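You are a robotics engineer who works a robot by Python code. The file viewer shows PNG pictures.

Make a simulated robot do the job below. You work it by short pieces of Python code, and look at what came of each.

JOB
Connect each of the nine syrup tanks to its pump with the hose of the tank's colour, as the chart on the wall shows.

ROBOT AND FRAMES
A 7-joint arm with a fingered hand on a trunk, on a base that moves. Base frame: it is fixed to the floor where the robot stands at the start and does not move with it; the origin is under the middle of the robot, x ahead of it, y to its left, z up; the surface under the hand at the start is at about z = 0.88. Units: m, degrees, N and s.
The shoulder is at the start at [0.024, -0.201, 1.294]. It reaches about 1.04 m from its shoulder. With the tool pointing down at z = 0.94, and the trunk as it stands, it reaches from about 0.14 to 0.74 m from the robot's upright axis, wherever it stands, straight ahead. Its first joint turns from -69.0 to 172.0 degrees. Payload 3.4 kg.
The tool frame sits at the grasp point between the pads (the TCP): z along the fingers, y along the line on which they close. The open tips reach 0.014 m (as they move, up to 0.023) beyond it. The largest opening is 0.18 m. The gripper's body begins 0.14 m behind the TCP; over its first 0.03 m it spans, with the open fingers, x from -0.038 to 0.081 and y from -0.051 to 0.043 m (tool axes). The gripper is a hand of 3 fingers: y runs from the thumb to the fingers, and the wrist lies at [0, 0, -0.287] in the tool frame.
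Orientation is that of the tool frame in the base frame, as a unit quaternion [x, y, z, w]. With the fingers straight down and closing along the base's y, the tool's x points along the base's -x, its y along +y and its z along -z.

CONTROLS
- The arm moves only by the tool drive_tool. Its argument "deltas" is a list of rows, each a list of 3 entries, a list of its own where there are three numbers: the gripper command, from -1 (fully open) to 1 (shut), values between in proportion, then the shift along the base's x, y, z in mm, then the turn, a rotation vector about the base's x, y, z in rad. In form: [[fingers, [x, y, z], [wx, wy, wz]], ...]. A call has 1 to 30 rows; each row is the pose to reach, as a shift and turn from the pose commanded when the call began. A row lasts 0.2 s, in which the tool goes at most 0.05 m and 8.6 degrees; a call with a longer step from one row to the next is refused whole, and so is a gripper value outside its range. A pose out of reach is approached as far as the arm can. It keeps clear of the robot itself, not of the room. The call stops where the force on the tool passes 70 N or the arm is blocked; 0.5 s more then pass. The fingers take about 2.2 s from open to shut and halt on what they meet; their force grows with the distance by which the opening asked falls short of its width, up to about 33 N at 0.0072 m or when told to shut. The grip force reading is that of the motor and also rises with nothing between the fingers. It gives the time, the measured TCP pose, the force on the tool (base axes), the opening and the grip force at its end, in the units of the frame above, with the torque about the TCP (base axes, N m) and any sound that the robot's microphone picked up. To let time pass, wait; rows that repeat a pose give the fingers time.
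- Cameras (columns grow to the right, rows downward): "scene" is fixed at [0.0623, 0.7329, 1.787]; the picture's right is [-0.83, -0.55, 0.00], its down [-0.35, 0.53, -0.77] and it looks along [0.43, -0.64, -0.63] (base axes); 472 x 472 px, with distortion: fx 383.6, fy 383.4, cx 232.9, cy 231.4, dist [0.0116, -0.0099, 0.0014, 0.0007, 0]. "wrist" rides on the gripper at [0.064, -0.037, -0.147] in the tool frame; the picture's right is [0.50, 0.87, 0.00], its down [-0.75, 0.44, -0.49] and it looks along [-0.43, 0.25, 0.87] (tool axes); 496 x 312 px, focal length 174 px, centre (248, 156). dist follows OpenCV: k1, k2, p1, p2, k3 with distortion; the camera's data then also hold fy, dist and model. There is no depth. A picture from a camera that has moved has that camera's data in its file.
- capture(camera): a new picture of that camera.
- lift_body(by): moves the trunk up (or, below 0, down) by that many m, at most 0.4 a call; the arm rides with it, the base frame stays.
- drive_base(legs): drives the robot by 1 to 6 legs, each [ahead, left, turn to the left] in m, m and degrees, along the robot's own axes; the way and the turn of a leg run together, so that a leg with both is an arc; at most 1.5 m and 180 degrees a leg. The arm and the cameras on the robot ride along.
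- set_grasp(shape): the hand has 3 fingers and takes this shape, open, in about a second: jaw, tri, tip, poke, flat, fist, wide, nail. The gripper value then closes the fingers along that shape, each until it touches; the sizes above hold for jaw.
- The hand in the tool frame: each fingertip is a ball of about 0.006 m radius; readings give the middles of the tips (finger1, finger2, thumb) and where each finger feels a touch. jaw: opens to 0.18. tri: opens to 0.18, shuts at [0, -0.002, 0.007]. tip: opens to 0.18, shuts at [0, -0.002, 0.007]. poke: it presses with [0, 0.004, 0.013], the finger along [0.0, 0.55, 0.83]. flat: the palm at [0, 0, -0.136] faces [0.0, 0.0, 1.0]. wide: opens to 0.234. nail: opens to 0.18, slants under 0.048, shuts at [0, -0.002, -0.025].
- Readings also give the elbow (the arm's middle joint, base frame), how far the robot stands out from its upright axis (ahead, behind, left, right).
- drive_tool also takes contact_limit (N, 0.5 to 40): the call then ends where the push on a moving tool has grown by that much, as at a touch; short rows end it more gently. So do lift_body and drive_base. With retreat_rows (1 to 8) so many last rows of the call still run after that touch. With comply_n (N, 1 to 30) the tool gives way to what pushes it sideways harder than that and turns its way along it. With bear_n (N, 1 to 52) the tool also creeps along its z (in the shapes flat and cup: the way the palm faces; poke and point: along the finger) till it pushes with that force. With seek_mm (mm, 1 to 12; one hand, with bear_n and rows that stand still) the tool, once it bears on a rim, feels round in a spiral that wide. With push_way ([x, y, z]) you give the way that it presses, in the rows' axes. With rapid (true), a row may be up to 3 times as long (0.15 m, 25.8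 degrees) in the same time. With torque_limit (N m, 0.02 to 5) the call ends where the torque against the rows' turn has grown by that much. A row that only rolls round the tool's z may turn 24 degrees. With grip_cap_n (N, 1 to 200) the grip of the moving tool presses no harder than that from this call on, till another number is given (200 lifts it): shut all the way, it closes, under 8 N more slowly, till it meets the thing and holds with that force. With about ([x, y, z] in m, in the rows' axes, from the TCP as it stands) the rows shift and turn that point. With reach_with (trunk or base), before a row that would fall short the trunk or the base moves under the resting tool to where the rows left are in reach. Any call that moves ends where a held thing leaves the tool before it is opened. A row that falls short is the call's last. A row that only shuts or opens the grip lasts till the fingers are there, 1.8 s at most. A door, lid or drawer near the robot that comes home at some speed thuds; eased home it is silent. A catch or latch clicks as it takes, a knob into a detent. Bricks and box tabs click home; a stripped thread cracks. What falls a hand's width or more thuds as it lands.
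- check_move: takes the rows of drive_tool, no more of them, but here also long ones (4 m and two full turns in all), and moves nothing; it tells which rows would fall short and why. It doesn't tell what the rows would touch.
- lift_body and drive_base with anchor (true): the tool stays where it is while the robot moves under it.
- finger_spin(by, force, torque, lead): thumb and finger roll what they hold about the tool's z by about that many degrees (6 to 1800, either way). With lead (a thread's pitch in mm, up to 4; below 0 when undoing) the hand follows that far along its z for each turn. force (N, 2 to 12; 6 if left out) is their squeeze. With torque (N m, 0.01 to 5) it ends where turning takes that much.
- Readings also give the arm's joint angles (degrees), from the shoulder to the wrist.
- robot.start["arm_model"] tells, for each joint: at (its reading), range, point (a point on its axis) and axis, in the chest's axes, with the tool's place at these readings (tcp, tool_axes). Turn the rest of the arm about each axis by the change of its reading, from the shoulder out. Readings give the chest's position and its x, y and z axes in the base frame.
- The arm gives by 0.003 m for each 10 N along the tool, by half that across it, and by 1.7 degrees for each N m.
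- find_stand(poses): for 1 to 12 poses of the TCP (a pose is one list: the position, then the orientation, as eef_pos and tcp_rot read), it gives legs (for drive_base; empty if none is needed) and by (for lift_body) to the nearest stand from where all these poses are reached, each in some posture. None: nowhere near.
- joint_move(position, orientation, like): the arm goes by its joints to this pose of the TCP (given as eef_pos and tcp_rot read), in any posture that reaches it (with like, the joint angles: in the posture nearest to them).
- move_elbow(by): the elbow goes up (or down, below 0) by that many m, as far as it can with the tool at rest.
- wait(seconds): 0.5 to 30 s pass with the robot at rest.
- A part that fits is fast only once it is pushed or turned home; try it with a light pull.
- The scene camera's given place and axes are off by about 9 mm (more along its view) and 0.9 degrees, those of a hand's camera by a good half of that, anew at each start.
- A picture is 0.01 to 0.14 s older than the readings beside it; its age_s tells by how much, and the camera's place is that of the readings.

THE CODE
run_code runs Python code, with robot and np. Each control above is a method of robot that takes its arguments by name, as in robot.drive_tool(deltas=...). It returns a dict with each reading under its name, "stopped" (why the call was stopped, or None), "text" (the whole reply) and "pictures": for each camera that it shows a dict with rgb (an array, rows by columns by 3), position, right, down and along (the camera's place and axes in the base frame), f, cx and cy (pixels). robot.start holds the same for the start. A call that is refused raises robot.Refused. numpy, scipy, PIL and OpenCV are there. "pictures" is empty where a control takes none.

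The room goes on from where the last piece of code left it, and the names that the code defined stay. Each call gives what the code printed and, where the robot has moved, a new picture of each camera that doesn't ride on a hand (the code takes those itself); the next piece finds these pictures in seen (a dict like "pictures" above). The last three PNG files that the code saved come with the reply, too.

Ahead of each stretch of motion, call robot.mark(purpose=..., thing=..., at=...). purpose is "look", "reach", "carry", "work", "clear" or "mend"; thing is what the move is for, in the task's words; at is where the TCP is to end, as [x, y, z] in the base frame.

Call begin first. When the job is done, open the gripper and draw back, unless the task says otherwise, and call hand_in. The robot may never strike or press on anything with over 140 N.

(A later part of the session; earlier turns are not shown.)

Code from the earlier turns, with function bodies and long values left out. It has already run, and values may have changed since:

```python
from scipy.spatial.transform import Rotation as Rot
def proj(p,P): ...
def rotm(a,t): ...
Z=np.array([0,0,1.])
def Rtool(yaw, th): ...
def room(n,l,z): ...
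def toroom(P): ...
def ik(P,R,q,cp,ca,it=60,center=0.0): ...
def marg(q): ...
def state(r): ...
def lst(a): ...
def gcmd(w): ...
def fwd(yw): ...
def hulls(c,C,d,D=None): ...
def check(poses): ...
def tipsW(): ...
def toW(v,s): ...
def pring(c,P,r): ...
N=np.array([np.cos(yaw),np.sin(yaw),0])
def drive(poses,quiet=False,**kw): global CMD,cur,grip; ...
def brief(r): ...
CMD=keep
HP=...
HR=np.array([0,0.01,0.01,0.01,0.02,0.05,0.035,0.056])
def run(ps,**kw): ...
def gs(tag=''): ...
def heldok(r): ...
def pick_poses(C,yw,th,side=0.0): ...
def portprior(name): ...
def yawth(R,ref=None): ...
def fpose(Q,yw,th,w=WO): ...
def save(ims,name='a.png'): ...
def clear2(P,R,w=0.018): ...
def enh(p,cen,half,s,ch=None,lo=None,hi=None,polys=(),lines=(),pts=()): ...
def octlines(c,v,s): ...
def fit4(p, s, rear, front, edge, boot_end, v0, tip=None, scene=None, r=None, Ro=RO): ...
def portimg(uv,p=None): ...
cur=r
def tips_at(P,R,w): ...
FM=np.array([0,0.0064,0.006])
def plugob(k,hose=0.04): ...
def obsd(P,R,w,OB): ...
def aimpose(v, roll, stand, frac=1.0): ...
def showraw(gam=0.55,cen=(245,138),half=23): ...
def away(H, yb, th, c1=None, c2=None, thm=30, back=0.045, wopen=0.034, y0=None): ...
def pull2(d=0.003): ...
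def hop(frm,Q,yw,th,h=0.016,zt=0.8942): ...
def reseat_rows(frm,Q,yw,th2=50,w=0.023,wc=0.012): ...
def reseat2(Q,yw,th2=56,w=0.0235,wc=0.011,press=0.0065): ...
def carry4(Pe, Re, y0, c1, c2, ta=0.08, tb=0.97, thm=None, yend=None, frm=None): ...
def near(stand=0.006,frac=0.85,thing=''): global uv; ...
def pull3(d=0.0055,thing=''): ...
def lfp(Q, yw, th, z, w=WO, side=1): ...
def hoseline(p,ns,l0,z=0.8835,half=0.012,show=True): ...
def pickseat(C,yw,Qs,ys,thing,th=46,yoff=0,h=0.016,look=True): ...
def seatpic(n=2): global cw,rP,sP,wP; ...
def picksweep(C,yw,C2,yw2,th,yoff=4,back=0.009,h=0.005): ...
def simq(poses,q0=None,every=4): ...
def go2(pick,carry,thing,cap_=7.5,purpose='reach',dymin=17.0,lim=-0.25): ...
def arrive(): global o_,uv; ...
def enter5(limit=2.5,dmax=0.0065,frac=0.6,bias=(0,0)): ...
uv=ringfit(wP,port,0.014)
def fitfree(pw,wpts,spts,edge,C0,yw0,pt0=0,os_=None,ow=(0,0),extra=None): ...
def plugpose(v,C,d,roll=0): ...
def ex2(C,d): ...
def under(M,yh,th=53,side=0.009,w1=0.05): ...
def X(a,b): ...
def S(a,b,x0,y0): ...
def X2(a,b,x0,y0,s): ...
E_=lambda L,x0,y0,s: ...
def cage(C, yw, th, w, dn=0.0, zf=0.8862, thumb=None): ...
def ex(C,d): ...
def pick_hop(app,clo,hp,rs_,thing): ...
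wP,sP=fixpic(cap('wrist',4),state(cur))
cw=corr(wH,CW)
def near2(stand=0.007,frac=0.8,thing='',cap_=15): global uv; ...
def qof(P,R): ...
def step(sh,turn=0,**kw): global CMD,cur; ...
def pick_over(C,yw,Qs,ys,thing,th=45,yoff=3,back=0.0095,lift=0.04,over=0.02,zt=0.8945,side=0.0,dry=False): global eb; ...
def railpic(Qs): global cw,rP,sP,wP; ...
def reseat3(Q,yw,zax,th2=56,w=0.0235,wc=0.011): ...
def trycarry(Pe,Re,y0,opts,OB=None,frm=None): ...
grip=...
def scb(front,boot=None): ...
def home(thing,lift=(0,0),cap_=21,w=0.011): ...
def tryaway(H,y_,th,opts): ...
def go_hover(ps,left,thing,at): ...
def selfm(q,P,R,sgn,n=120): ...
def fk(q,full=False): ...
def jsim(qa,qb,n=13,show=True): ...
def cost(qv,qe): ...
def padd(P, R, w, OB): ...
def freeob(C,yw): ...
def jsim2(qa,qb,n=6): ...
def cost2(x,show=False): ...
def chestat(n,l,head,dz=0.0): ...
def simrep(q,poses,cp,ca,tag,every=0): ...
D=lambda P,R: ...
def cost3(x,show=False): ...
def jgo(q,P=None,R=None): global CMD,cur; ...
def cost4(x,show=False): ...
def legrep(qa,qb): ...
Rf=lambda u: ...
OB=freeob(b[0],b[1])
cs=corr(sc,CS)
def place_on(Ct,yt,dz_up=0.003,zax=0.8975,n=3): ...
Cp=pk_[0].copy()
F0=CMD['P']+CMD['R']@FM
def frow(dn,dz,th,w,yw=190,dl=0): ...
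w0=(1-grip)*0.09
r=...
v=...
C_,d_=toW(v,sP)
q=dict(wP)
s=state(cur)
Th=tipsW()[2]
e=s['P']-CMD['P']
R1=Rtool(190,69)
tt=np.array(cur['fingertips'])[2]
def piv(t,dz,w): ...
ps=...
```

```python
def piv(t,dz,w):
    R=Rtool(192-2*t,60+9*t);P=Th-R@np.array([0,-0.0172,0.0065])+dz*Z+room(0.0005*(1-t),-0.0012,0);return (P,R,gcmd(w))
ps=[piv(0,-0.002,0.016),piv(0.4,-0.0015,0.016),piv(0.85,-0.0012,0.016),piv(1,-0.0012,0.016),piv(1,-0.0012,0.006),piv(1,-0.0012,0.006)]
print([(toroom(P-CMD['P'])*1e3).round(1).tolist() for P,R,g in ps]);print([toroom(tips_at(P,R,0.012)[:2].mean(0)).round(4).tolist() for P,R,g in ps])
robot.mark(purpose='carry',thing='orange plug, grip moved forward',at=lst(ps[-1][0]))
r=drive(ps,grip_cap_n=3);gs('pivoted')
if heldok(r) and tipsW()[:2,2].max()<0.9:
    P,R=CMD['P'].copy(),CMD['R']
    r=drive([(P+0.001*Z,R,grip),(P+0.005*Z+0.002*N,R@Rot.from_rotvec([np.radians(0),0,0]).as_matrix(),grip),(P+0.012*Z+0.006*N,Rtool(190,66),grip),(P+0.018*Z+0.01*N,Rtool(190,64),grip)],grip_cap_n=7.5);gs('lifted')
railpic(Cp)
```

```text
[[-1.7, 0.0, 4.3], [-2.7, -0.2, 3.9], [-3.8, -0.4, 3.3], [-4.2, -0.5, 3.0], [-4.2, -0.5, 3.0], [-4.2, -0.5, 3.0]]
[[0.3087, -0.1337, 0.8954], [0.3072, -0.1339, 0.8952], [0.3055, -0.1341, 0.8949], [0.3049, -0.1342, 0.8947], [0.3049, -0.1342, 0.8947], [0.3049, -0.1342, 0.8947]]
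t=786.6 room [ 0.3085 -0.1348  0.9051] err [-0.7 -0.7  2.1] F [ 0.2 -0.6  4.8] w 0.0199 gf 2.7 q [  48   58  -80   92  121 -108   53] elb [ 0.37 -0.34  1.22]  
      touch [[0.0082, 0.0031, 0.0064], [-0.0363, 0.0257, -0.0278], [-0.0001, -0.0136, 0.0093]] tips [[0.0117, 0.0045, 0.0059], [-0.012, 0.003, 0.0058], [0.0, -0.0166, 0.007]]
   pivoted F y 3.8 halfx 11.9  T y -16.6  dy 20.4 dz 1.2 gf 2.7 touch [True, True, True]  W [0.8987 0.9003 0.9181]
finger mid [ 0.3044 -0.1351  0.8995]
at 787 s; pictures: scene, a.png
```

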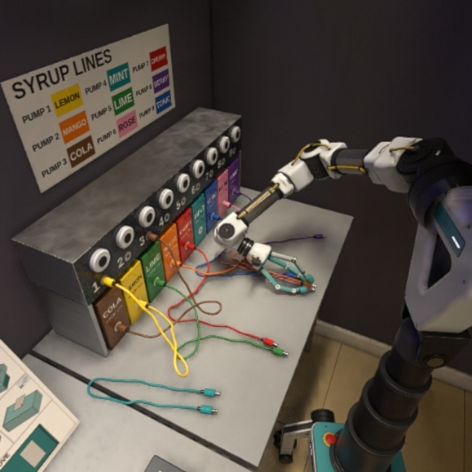

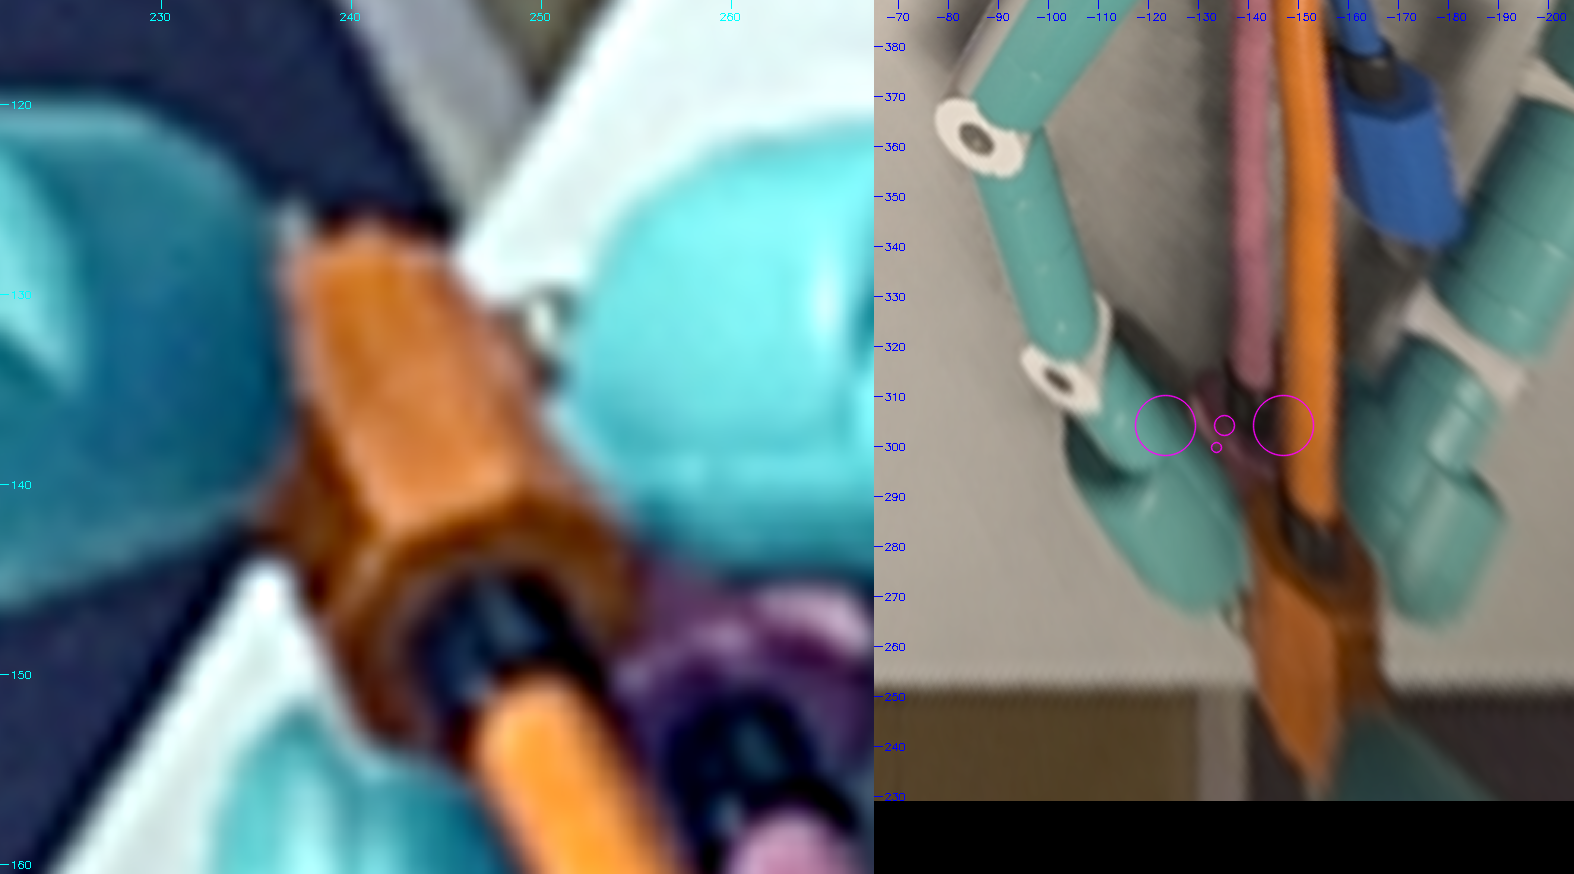

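```python
v=fit4(wP,sP,{0:X(345,720),1:X(335,620),2:X(400,535),3:X(525,500),4:X(620,530)},{2:X(295,258),3:X(370,228),4:X(448,255)},[X(275,550),X(305,630),X(480,305),X(520,365)],X(535,705),np.array([0,-0.006,0.014,69,0,0.]))
C_,d_=toW(v,sP);print(toroom(C_).round(4),toroom(d_).round(3))
q=dict(wP);q['rgb']=255*(wP['rgb']/255)**0.6
save([enh(q,(245,138),23,19,lines=octlines(cw,v,sP),polys=hulls(cw,C_,d_)[1:]+hulls(cw,Cp,fwd(190)))])
```

```text
v [ -0.002   -0.0041   0.0137  64.9752   1.8801 -84.0165] sd [0.6 0.3 1.4 1.  0.9 1.6] 
res [ 0.3 -0.6 -0.5  0.5  0.6 -0.5  0.3 -0.9  0.1  0.2 -4.2 -0.3  0.8 -0.8  2.1  1.3 -0.6  0.3 -0.8 -0.3  0.1  1.5  1.   1.1  0.1  0.7]
along [-10.3 -10.5  -0.8] above [-4.4 -3.  14.2] side [ 12.8 -10.9   0.8] tip px [235.7 126.1] dir [-0.998  0.008  0.068] tip rel [-437.9 -312.3 -216. ]
[ 0.2942 -0.1369  0.9035] [-0.998  0.008  0.068]
at 787 s; pictures: a.png
```

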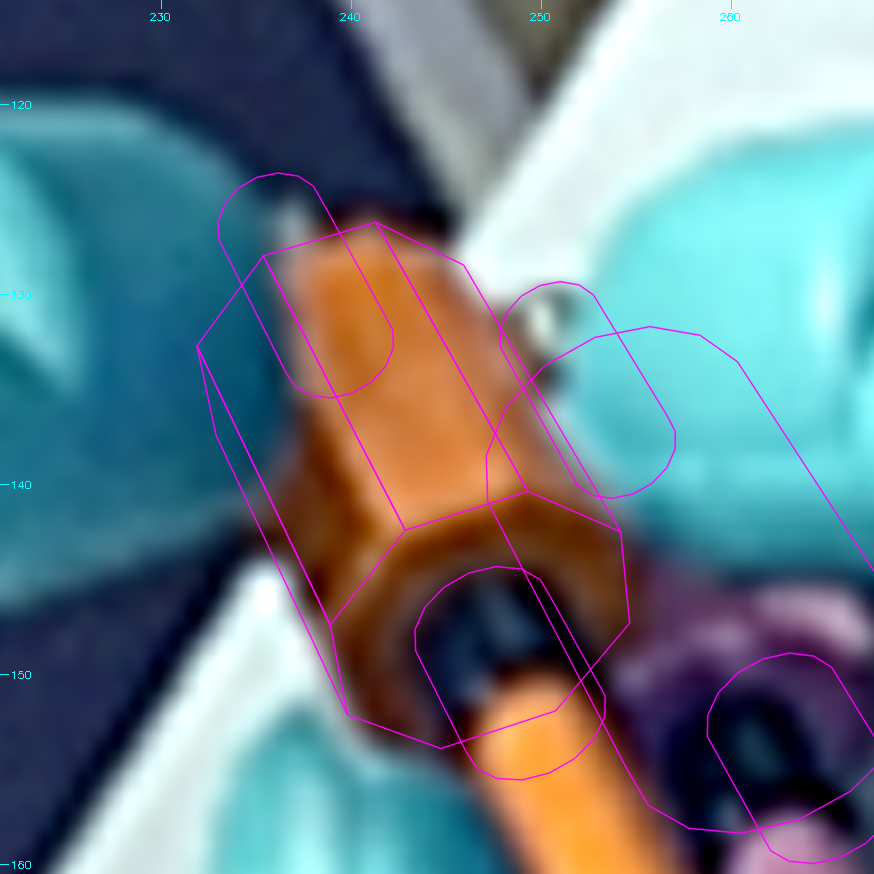

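```python
P,R=CMD['P'].copy(),CMD['R'];F0=P+R@FM;ax_=fwd(190)
def rr_(dz,roll):
    R1=Rot.from_rotvec(ax_*np.radians(roll)).as_matrix()@R;return (F0+dz*Z-R1@FM,R1,gcmd(0.006))
t_=rr_(0,4);print(toroom(tips_at(t_[0],t_[1],0.014)).round(4))
sg=1 if tips_at(t_[0],t_[1],0.014)[1,2]>tips_at(t_[0],t_[1],0.014)[0,2] else -1
ps=[rr_(-0.0015,1*sg),rr_(-0.0035,2*sg),rr_(-0.0052,3*sg),rr_(-0.0052,3*sg)]
robot.mark(purpose='carry',thing='orange plug, grip deepened on the pink plug',at=lst(ps[-1][0]))
r=drive(ps,grip_cap_n=3,contact_limit=10);gs('pushed');railpic(Cp)
```

```text
[[ 0.3048 -0.1226  0.8934]
 [ 0.3053 -0.1459  0.895 ]
 [ 0.2978 -0.1331  0.9131]]
t=788.3 room [ 0.3096 -0.1326  0.9009] err [0.4 1.1 3.1] F [ 0.8 -1.5 11.3] w 0.0229 gf 3.7 q [  48   57  -80   90  120 -109   56] elb [ 0.36 -0.33  1.22]  
      touch [[0.0074, 0.0048, 0.0062], [-0.0345, 0.024, -0.029], [0.0004, -0.0171, 0.0094]] tips [[0.0113, 0.003, 0.0063], [-0.0116, 0.0028, 0.0062], [0.0, -0.0198, 0.006]]
   pushed F y 2.9 halfx 11.4  T y -19.8  dy 22.7 dz -0.2 gf 3.7 touch [True, True, True]  W [0.8953 0.8967 0.9173]
finger mid [ 0.3048 -0.1331  0.896 ]
at 789 s; pictures: scene, a.png
```

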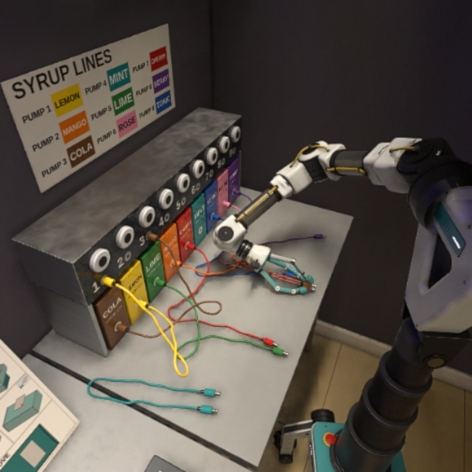

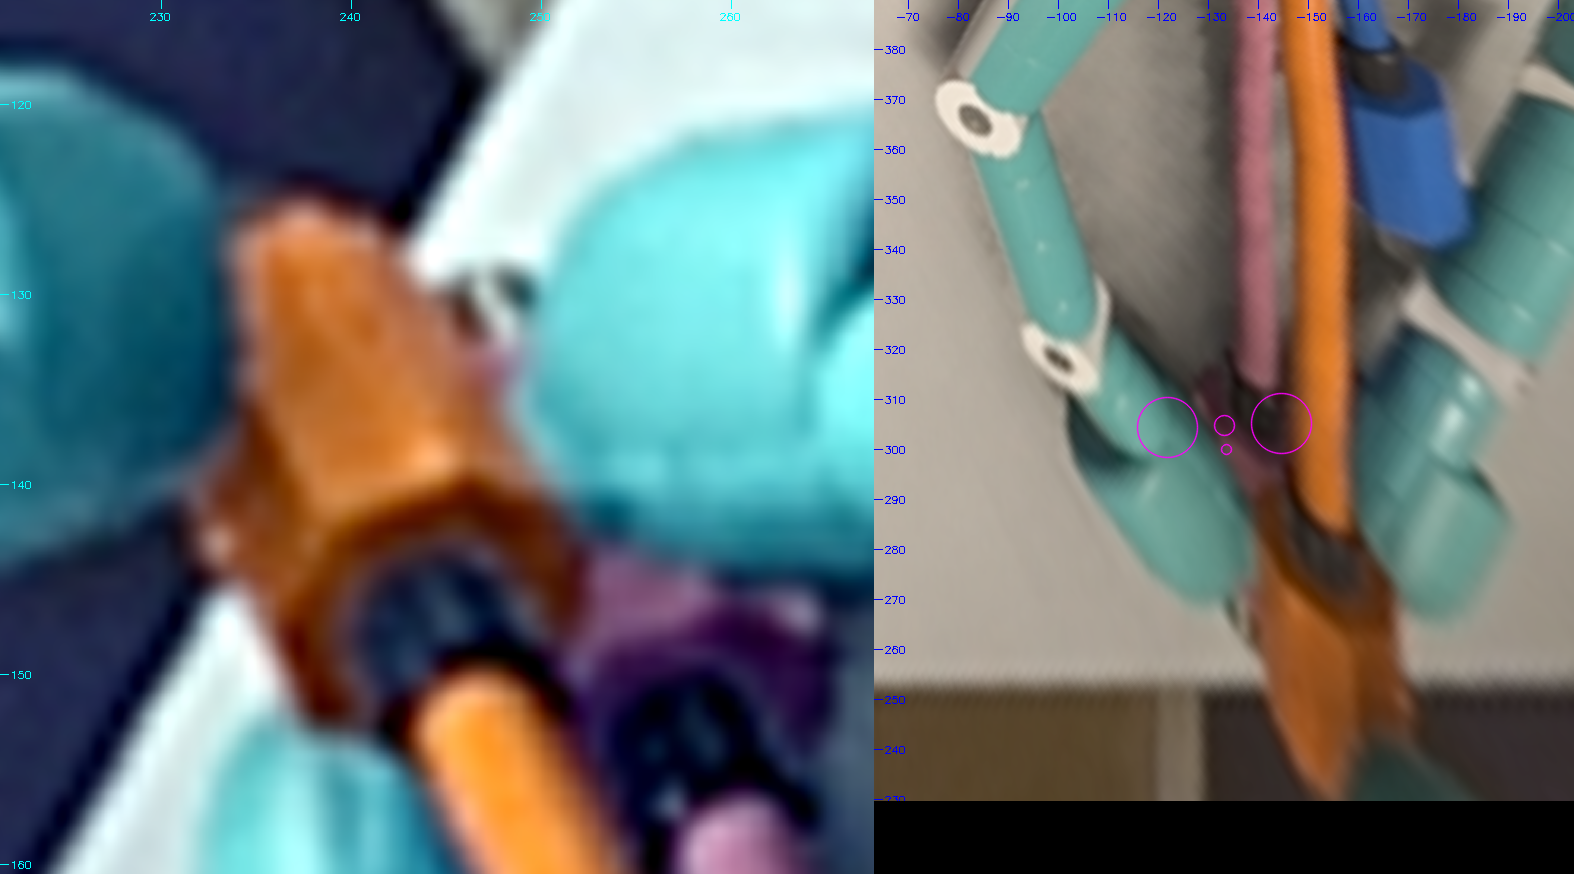

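```python
P,R=CMD['P'].copy(),CMD['R'];F0=P+R@FM
def up_(dz,dn,th): R1=Rtool(190,th);return (F0+room(dn,0,dz)-R1@FM,R1,gcmd(0.006))
ps=[(P+0.001*Z,R,grip),(P+0.003*Z,R,grip),up_(0.009,0.002,68),up_(0.019,0.006,65),up_(0.026,0.010,63)]
robot.mark(purpose='carry',thing='orange plug to pump 2',at=lst(portprior(2)-0.04*N))
r=drive(ps,grip_cap_n=8);gs('lifted');railpic(Cp)
```

```text
t=790.4 room [ 0.3183 -0.1358  0.9233] err [ 0.  -1.7 -0.8] F [ 0.7 -0.1 -1.1] w 0.0202 gf 7.8 q [  51   62  -80   99  120 -105   56] elb [ 0.36 -0.36  1.25]  
      touch [[0.006, 0.0045, 0.0054], [-0.0073, 0.0016, 0.0049], [-0.0002, -0.0119, 0.0081]] tips [[0.0093, 0.0061, 0.0064], [-0.0093, 0.0051, 0.0057], [-0.0008, -0.0152, 0.0063]]
   lifted F y 5.6 halfx 9.3  T y -15.2  dy 20.8 dz 0.2 gf 7.8 touch [True, True, True]  W [0.9149 0.9162 0.934 ]
finger mid [ 0.3155 -0.1359  0.9156]
at 790 s; pictures: scene, a.png
```

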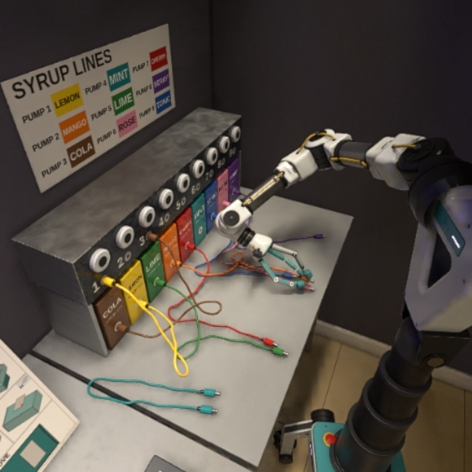

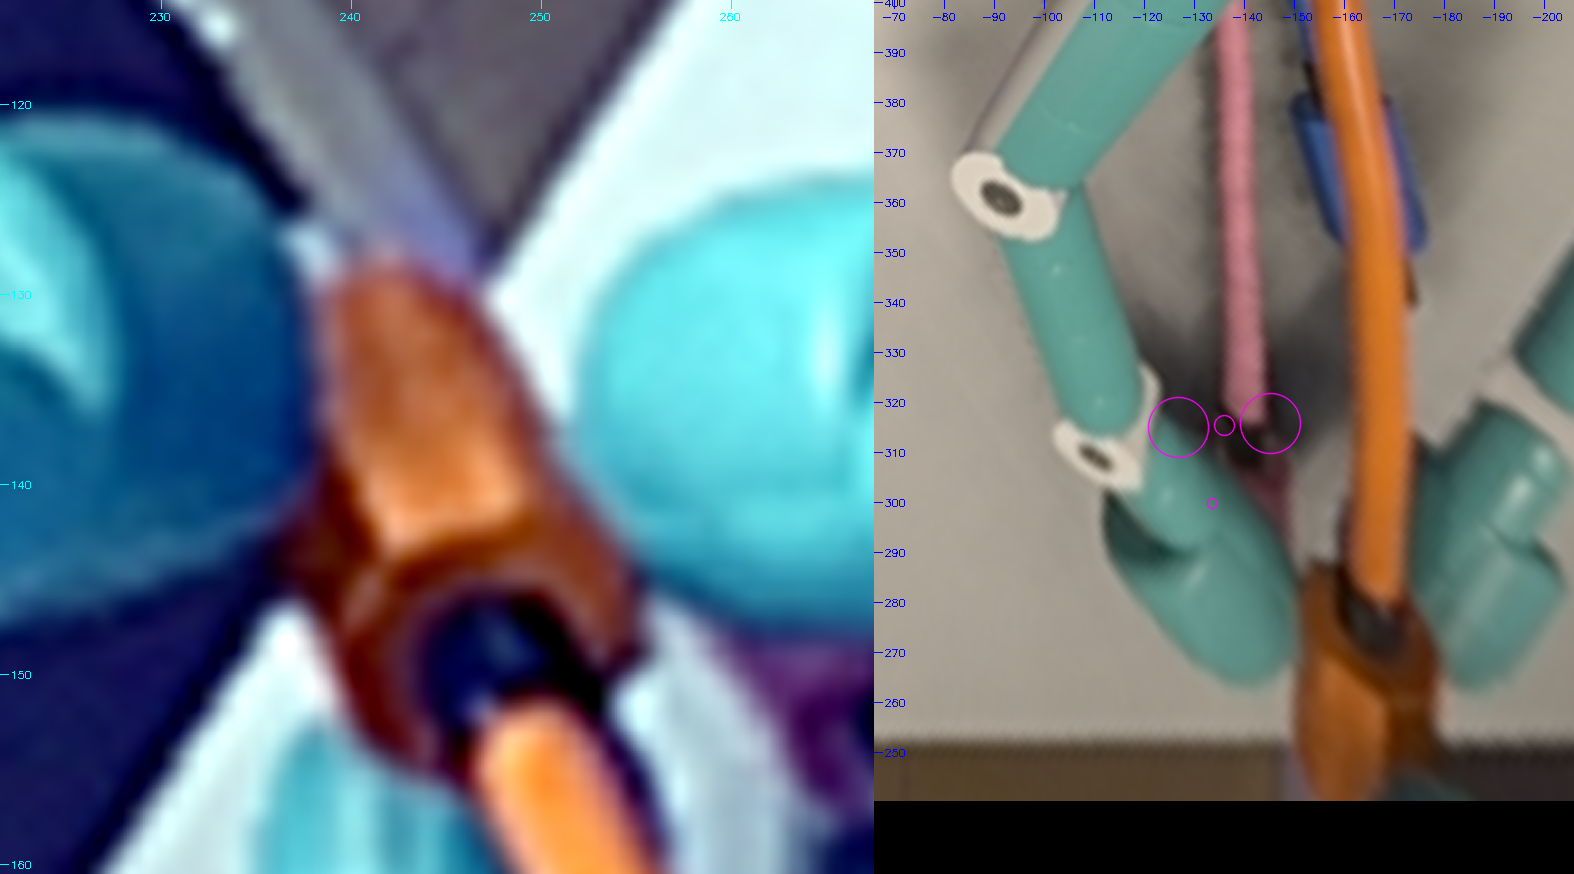

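```python
v=fit4(wP,sP,{0:X(365,755),1:X(330,660),2:X(395,560),3:X(530,525),4:X(635,580)},{2:X(322,290),3:X(395,258),4:X(470,285)},[X(295,600),X(325,680),X(510,345),X(545,405)],X(535,728),np.array([0,-0.003,0.014,70,0,0.]))
port=portprior(2);OBp=np.vstack([plugob(1,0.07),plugob(3,0.07)])
Pe,Re=aimpose(v,-38,0.018);print(np.round(yawth(Re,370)),clear2(Pe,Re).round(3),obsd(Pe+0.03*N,Re,0.018,OBp).round(3),clear2(Pe+0.0315*N,Re).round(4))
cys=trycarry(Pe,Re,190,[((0.05,0.0,0.14),(-0.12,-0.08,0.04),0.03,0.92,40),((0.04,0.02,0.13),(-0.08,-0.10,0.07),0.03,0.95,38)],OB=OBp)
s=state(cur)
for cy in cys: simrep(s['q'],cy,s['cp'],s['ca'],'sim')
```

```text
v [ -0.0021  -0.0027   0.0111  68.3002   2.214  -85.7182] sd [0.6 0.3 1.5 0.9 0.9 1.5] 
res [-1.  -0.6  0.3 -0.2  1.1  0.2  0.2 -0.2 -0.5 -1.6 -4.8 -0.3  0.6 -0.5  2.9  1.6  0.1  0.3 -0.8 -0.3  0.2  2.4  1.2  0.6  0.1  0.9]
along [-7.2 -8.2  0.2] above [-6.5 -5.3 13.4] side [10.5 -8.1  0.1] tip px [237.7 127.9] dir [-0.995  0.013 -0.094] tip rel [-425.1 -312.8 -202.6]
[372.  72.] [0.037 0.028 0.202 0.775] 0.043 [0.0059 0.0062 0.2022 0.7751]
(0.05, 0.0, 0.14) (-0.12, -0.08, 0.04) 0.03 0.92 40 36 [0.037 0.028 0.028 0.461] 0.02 every row is in reach
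(0.04, 0.02, 0.13) (-0.08, -0.1, 0.07) 0.03 0.95 38 35 [0.037 0.028 0.028 0.461] 0.018 every row is in reach
sim end [  96.   19. -130.  115.   29. -109.  -80.] elb [ 0.47 -0.08  1.39] minmarg 6 maxerr 0.000 minelbz 1.26 maxstep 10
sim end [  96.   19. -130.  115.   29. -109.  -80.] elb [ 0.47 -0.08  1.39] minmarg 6 maxerr 0.000 minelbz 1.26 maxstep 10
at 790 s; pictures: scene
```

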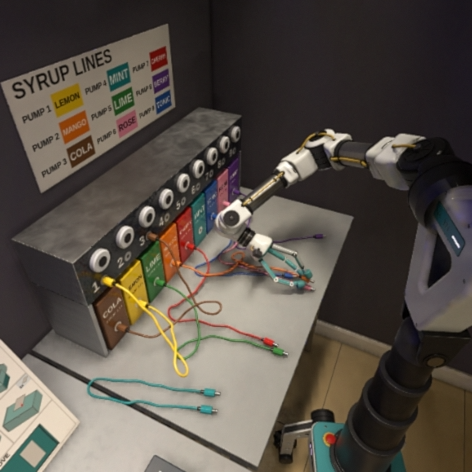

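```python
def bestq(P,R,c_,a_,seed):
    q,e=ik(P,R,seed,c_,a_,60,center=25);return q,e
vv=v.copy();tg={}
tg['P2']=(Pe,Re,[70,40,-120,110,10,-100,-70])
tg['mint pick']=pick_poses(room(0.416,0.30,0.888),197,45)+([70,30,-110,60,100,-100,50],)
tg['mint rail']=fpose(room(0.41,0.339,0.896),195,58)+([70,30,-110,60,100,-100,50],)
port=portprior('mint');tg['T6']=aimpose(vv,0,0.0)+([45,70,-105,90,-60,-60,-20],)
port=portprior(4);tg['P4']=aimpose(vv,-38,0.0)+([50,60,-110,110,-20,-80,-80],)
tg['green pick']=pick_poses(room(0.305,0.117,0.888),190,45)+([60,50,-100,90,100,-100,60],)
port=portprior(2)
for st in[(-0.007,0.064,30.2,0),(0.0,0.16,30.2,0),(0.0,0.2,30.2,0),(0.03,0.2,38,0),(0.0,0.24,38,0),(0.03,0.16,38,0.04)]:
    c_,a_=chestat(*st);out=[]
    for k,(P,R,sd) in tg.items():
        q,e=bestq(P,R,c_,a_,sd);out.append('%s %d%s'%(k,marg(q),'' if e<2e-3 else '(err %.3f)'%e))
    print(st,' | '.join(out))
```

```text
(-0.007, 0.064, 30.2, 0) P2 3 | mint pick 12 | mint rail 0(err 0.045) | T6 37 | P4 12 | green pick 31
(0.0, 0.16, 30.2, 0) P2 4 | mint pick 20 | mint rail 5 | T6 43 | P4 12 | green pick 31
(0.0, 0.2, 30.2, 0) P2 7 | mint pick 21 | mint rail 9 | T6 47 | P4 11 | green pick 29
(0.03, 0.2, 38, 0) P2 8 | mint pick 26 | mint rail 17 | T6 42 | P4 4 | green pick 20
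(0.0, 0.24, 38, 0) P2 6 | mint pick 24 | mint rail 15 | T6 50 | P4 8 | green pick 24
(0.03, 0.16, 38, 0.04) P2 13 | mint pick 26 | mint rail 15 | T6 44 | P4 9 | green pick 26
at 790 s; pictures: none, as the robot has not moved
```

```python
c_,a_=chestat(0.0,0.21,30.2,0.04);print(' | '.join('%s %d'%(k,marg(bestq(P,R,c_,a_,sd)[0])) for k,(P,R,sd) in tg.items()))
robot.mark(purpose='carry',thing='orange plug to pump 2',at=lst(Pe))
cur=robot.lift_body(by=0.04);CMD=dict(P=state(cur)['P'],R=CMD['R']);brief(cur);gs('raised')
step(room(0.007,0.146,0));gs('stepped')
cys=trycarry(Pe,Re,190,[((0.04,-0.03,0.12),(-0.13,-0.07,0.03),0.03,0.92,40),((0.03,-0.05,0.11),(-0.10,-0.12,0.05),0.03,0.95,38)],OB=OBp)
s=state(cur)
for cy in cys: simrep(s['q'],cy,s['cp'],s['ca'],'sim')
```

```text
P2 12 | mint pick 22 | mint rail 8 | T6 54 | P4 16 | green pick 31
t=791.7 room [ 0.3183 -0.1342  0.9639] err [0. 0. 0.] F [-0.  -0.2 -0.4] w 0.0201 gf 8.0 q [  37   60  -61   99  115 -112   60] elb [ 0.33 -0.36  1.25]  
      touch [[0.0059, 0.0029, 0.0046], [-0.0069, 0.002, 0.005], [0.0002, -0.0118, 0.0069]] tips [[0.0093, 0.0061, 0.0064], [-0.0093, 0.0051, 0.0057], [-0.0008, -0.0152, 0.0063]]
   raised F y 5.6 halfx 9.3  T y -15.2  dy 20.8 dz 0.2 gf 8.0 touch [True, True, True]  W [0.9555 0.9568 0.9746]
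t=793.8 room [0.3245 0.0115 0.9644] err [ 0.  -0.7 -0.4] F [ 0.2  1.1 -0.5] w 0.0199 gf 8.1 q [  37   60  -61   99  115 -112   60] elb [ 0.34 -0.22  1.25]  
      touch [[0.005, 0.0019, 0.0047], [-0.0065, 0.002, 0.0045], [0.0, -0.0112, 0.007]] tips [[0.0092, 0.0049, 0.0056], [-0.0093, 0.0051, 0.0057], [-0.0008, -0.0152, 0.0063]]
[-0.032, 0.2077, 29.8] [-0.    0.21  0.  ]
   stepped F y 5.0 halfx 9.2  T y -15.2  dy 20.2 dz 0.6 gf 8.1 touch [True, True, True]  W [0.9575 0.9573 0.9751]
(0.04, -0.03, 0.12) (-0.13, -0.07, 0.03) 0.03 0.92 40 36 [0.037 0.028 0.069 0.605] -0.008 every row is in reach
(0.03, -0.05, 0.11) (-0.1, -0.12, 0.05) 0.03 0.95 38 35 [0.037 0.028 0.069 0.603] -0.003 every row is in reach
sim end [  64.   47. -106.  123.   -8. -109. -103.] elb [ 0.42 -0.12  1.28] minmarg 2 maxerr 0.000 minelbz 1.27 maxstep 15
sim end [  66.   47. -108.  123.   -7. -109. -102.] elb [ 0.43 -0.12  1.29] minmarg 3 maxerr 0.000 minelbz 1.27 maxstep 14
at 795 s; pictures: scene
```

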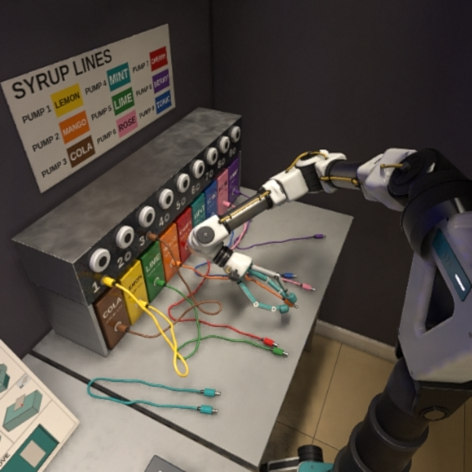

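```python
OBp=np.vstack([plugob(1,0.10),plugob(3,0.10)])
opts=[((-0.02,-0.04,0.10),(-0.16,-0.10,0.03),0.02,0.92,38),((0.0,-0.06,0.12),(-0.18,-0.06,0.03),0.02,0.90,38),((-0.03,-0.06,0.08),(-0.2,-0.08,0.03),0.02,0.88,42)]
cys=[carry4(Pe,Re,190,room(*c1),room(*c2),ta=ta,tb=tb,thm=thm) for c1,c2,ta,tb,thm in opts]
sc_=[min(obsd(P,R,0.018,OBp) for P,R,g in cy[2:]) for cy in cys];print(np.round(sc_,3),[len(c) for c in cys])
for i in np.argsort(sc_)[::-1]:
    cy=cys[i];t=check(cy[::-1][::2][::-1]).split('\nfing')[0];print(i,t[:160])
    if 'every' in t and sc_[i]>0.008:
        robot.mark(purpose='carry',thing='orange plug to pump 2',at=lst(Pe))
        r=run(cy+[cy[-1]]);gs('carried');arrive();break
```

```text
[-0.014 -0.011 -0.017] [36, 37, 37]
1 every row is in reach
0 every row is in reach
2 would fall short: row 11, 12, 13, 14, 15, 16 (row 11: joint 4, 6 at its end (1 is at the shoulder); short by 0.004 m and 3.0 degrees; another posture of the arm
at 795 s; pictures: scene
```

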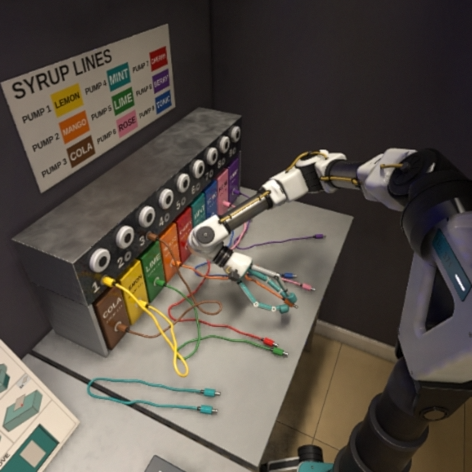

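```python
for cy in cys[:2]: print([int(obsd(P,R,0.018,OBp)*1e3) for P,R,g in cy])
print(toroom(HP).round(3)[:0],HP.round(3),HR)
print(toroom(CMD['P']+CMD['R']@np.array([0,0,-0.287])))
```

```text
[10, 10, 4, -10, -13, 3, 30, 58, 84, 103, 111, 118, 121, 115, 109, 105, 102, 101, 101, 95, 89, 79, 62, 45, 31, 23, 20, 16, 22, 28, 31, 36, 40, 43, 43, 42]
[10, 11, 6, -6, -10, 3, 29, 56, 83, 99, 108, 117, 119, 114, 109, 106, 105, 106, 107, 104, 99, 89, 74, 59, 47, 39, 37, 29, 29, 33, 34, 38, 41, 43, 45, 43, 42]
[] [[ 0.    -0.012  0.03 ]
 [ 0.    -0.062 -0.068]
 [ 0.054  0.031 -0.068]
 [-0.054  0.031 -0.068]
 [ 0.07  -0.04  -0.15 ]
 [ 0.     0.    -0.16 ]
 [ 0.     0.    -0.22 ]
 [ 0.     0.    -0.287]] [0.    0.01  0.01  0.01  0.02  0.05  0.035 0.056]
[0.5801 0.0177 1.0951]
at 795 s; pictures: none, as the robot has not moved
```

```python
opts=[((0.0,-0.08,0.13),(-0.17,-0.07,0.03),0.08,0.92,38),((0.0,-0.07,0.14),(-0.16,-0.07,0.03),0.11,0.93,38),((-0.01,-0.10,0.12),(-0.16,-0.07,0.03),0.06,0.92,38)]
cys=[carry4(Pe,Re,190,room(*c1),room(*c2),ta=ta,tb=tb,thm=thm) for c1,c2,ta,tb,thm in opts]
sc_=[min(obsd(P,R,0.018,OBp) for P,R,g in cy[2:]) for cy in cys];print(np.round(sc_,3),[len(c) for c in cys])
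for i in np.argsort(sc_)[::-1]:
    cy=cys[i];t=check(cy[::-1][::2][::-1]).split('\nfing')[0];print(i,t[:160])
    if 'every' in t and sc_[i]>0.003:
        robot.mark(purpose='carry',thing='orange plug to pump 2',at=lst(Pe))
        r=run(cy+[cy[-1]]);gs('carried');arrive();break
```

```text
[0.01  0.013 0.007] [39, 40, 38]
1 every row is in reach
t=802.0 room [0.5531 0.1209 1.1303] err [ 0.1 -1.6 -2.1] F [-0.5 -1.1  1.2] w 0.0208 gf 7.8 q [ 109   33 -135  139   60 -108  -44] elb [ 0.47 -0.03  1.49]  
      touch [[0.0059, 0.0043, 0.0058], [-0.007, 0.0039, 0.0041], [0.0005, -0.0109, 0.0082]] tips [[0.0088, 0.0059, 0.0061], [-0.0089, 0.0067, 0.0059], [-0.0003, -0.0149, 0.0064]]
t=804.6 room [0.6503 0.1742 1.1215] err [-0.9 -0.4 -2.6] F [-0.6 -0.1 -0.6] w 0.0208 gf 8.1 q [  91   39 -137  127   10 -108  -80] elb [ 0.47 -0.07  1.4 ]  
      touch [[0.0055, 0.0038, 0.0054], [-0.006, 0.0058, 0.0031], [0.0, -0.0115, 0.0071]] tips [[0.0088, 0.0059, 0.0061], [-0.0086, 0.0082, 0.0057], [-0.0003, -0.0149, 0.0064]]
   carried F y 7.1 halfx 8.7  T y -14.9  dy 22.0 dz 0.5 gf 8.1 touch [True, True, True]  W [1.1206 1.1085 1.13  ]
ring px [233.99 118.06] shift [1.04 0.11] n 60 rms 0.41
wrist x0,y0 222 115 s19 | scene x0,y0 119 245 s36 offset 874
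at 805 s; pictures: scene, p.png, a.png, b.png
```

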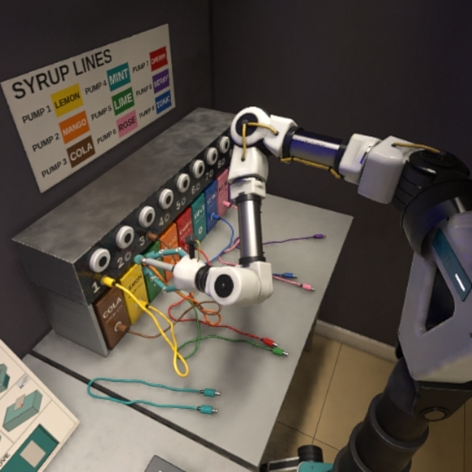

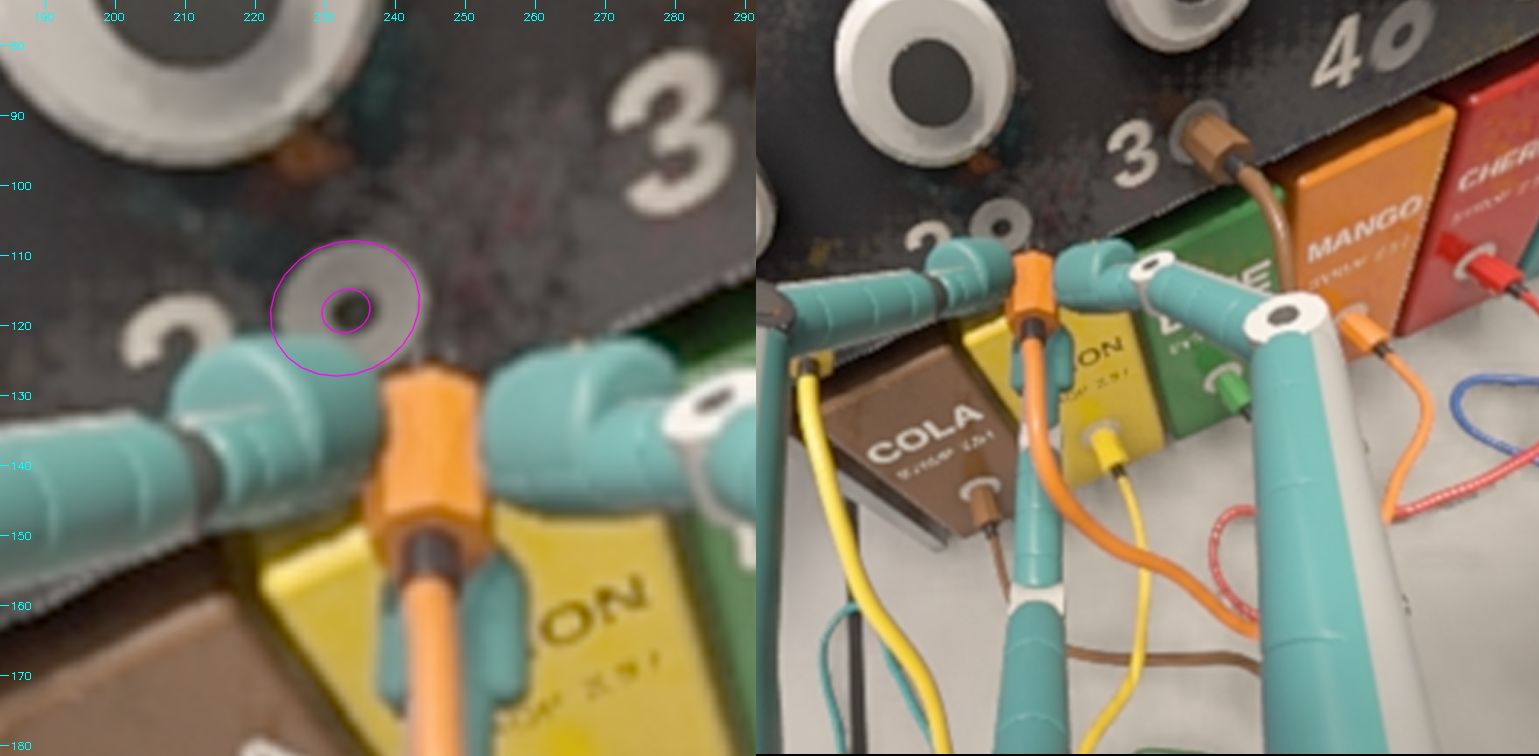

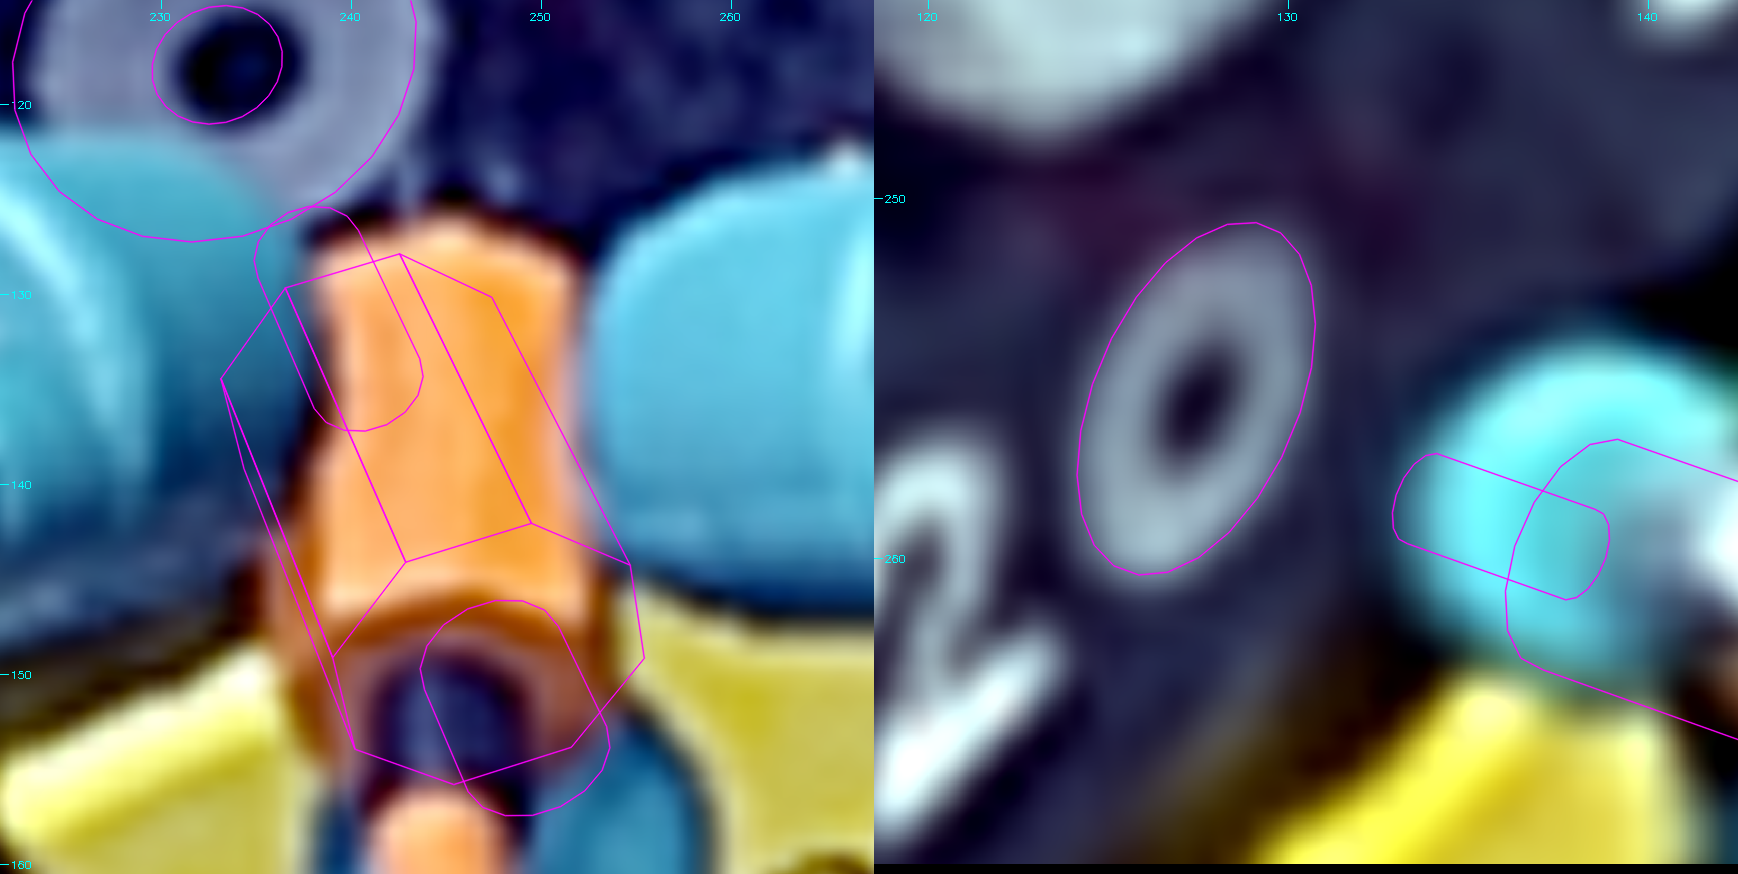

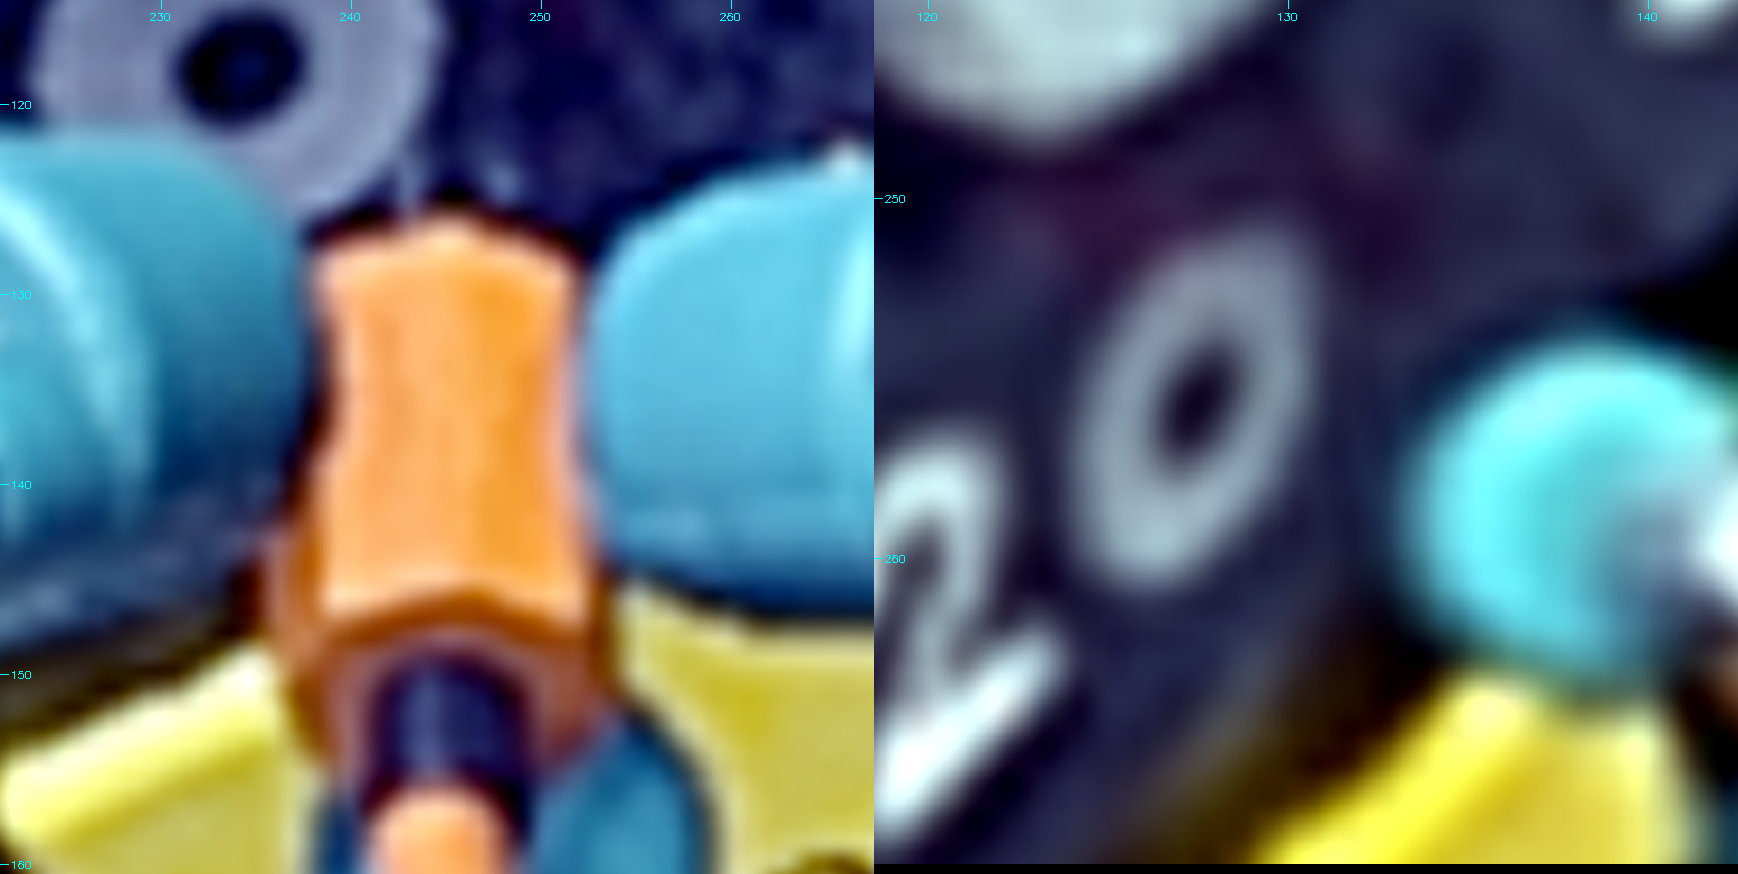

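```python
port=portimg(uv);print(toroom(port).round(4))
RS=np.array(S(1197,402,119,245));o_=RS-proj(cs,port)[0]
v=fit4(wP,sP,{1:X(322,618),2:X(468,592),3:X(590,622)},{1:X(315,262),2:X(455,222),3:X(578,268)},[X(268,560),X(272,640),X(300,740),X(598,590)],X(440,815),np.array([0,-0.003,0.012,78,-8,0.]))
q=dict(wP);q['rgb']=255*(wP['rgb']/255)**0.55;C_,d_=toW(v,sP)
save([enh(q,(245,138),23,19,lines=octlines(cw,v,sP),polys=hulls(cw,C_,d_)[1:]+[pring(cw,port,0.0042)]),enh(wP,(245,124),10,40,lo=np.array([50,50,50]),hi=np.array([150,150,150]))])
```

```text
[0.7063 0.1745 1.1206]
v [  0.0003  -0.0032   0.0065  75.3555  18.9056 -44.299 ] sd [0.5 0.3 1.2 1.  1.1 1.9] 
res [ 0.9 -0.4 -0.7 -0.5 -1.1  0.6  2.2 -1.  -0.5  0.7 -2.5  0.2  0.7 -0.  -0.1 -0.9  0.4  0.9 -0.3 -0.8  0.8  1.4]
along [-0.2 -6.7  2.1] above [ -8.7 -10.9  11.3] side [ 7.8 -8.4 -2.6] tip px [244.1 123.5] dir [ 0.952 -0.297  0.074] tip rel [-23.8  -7.6   3.9]
at 805 s; pictures: a.png
```

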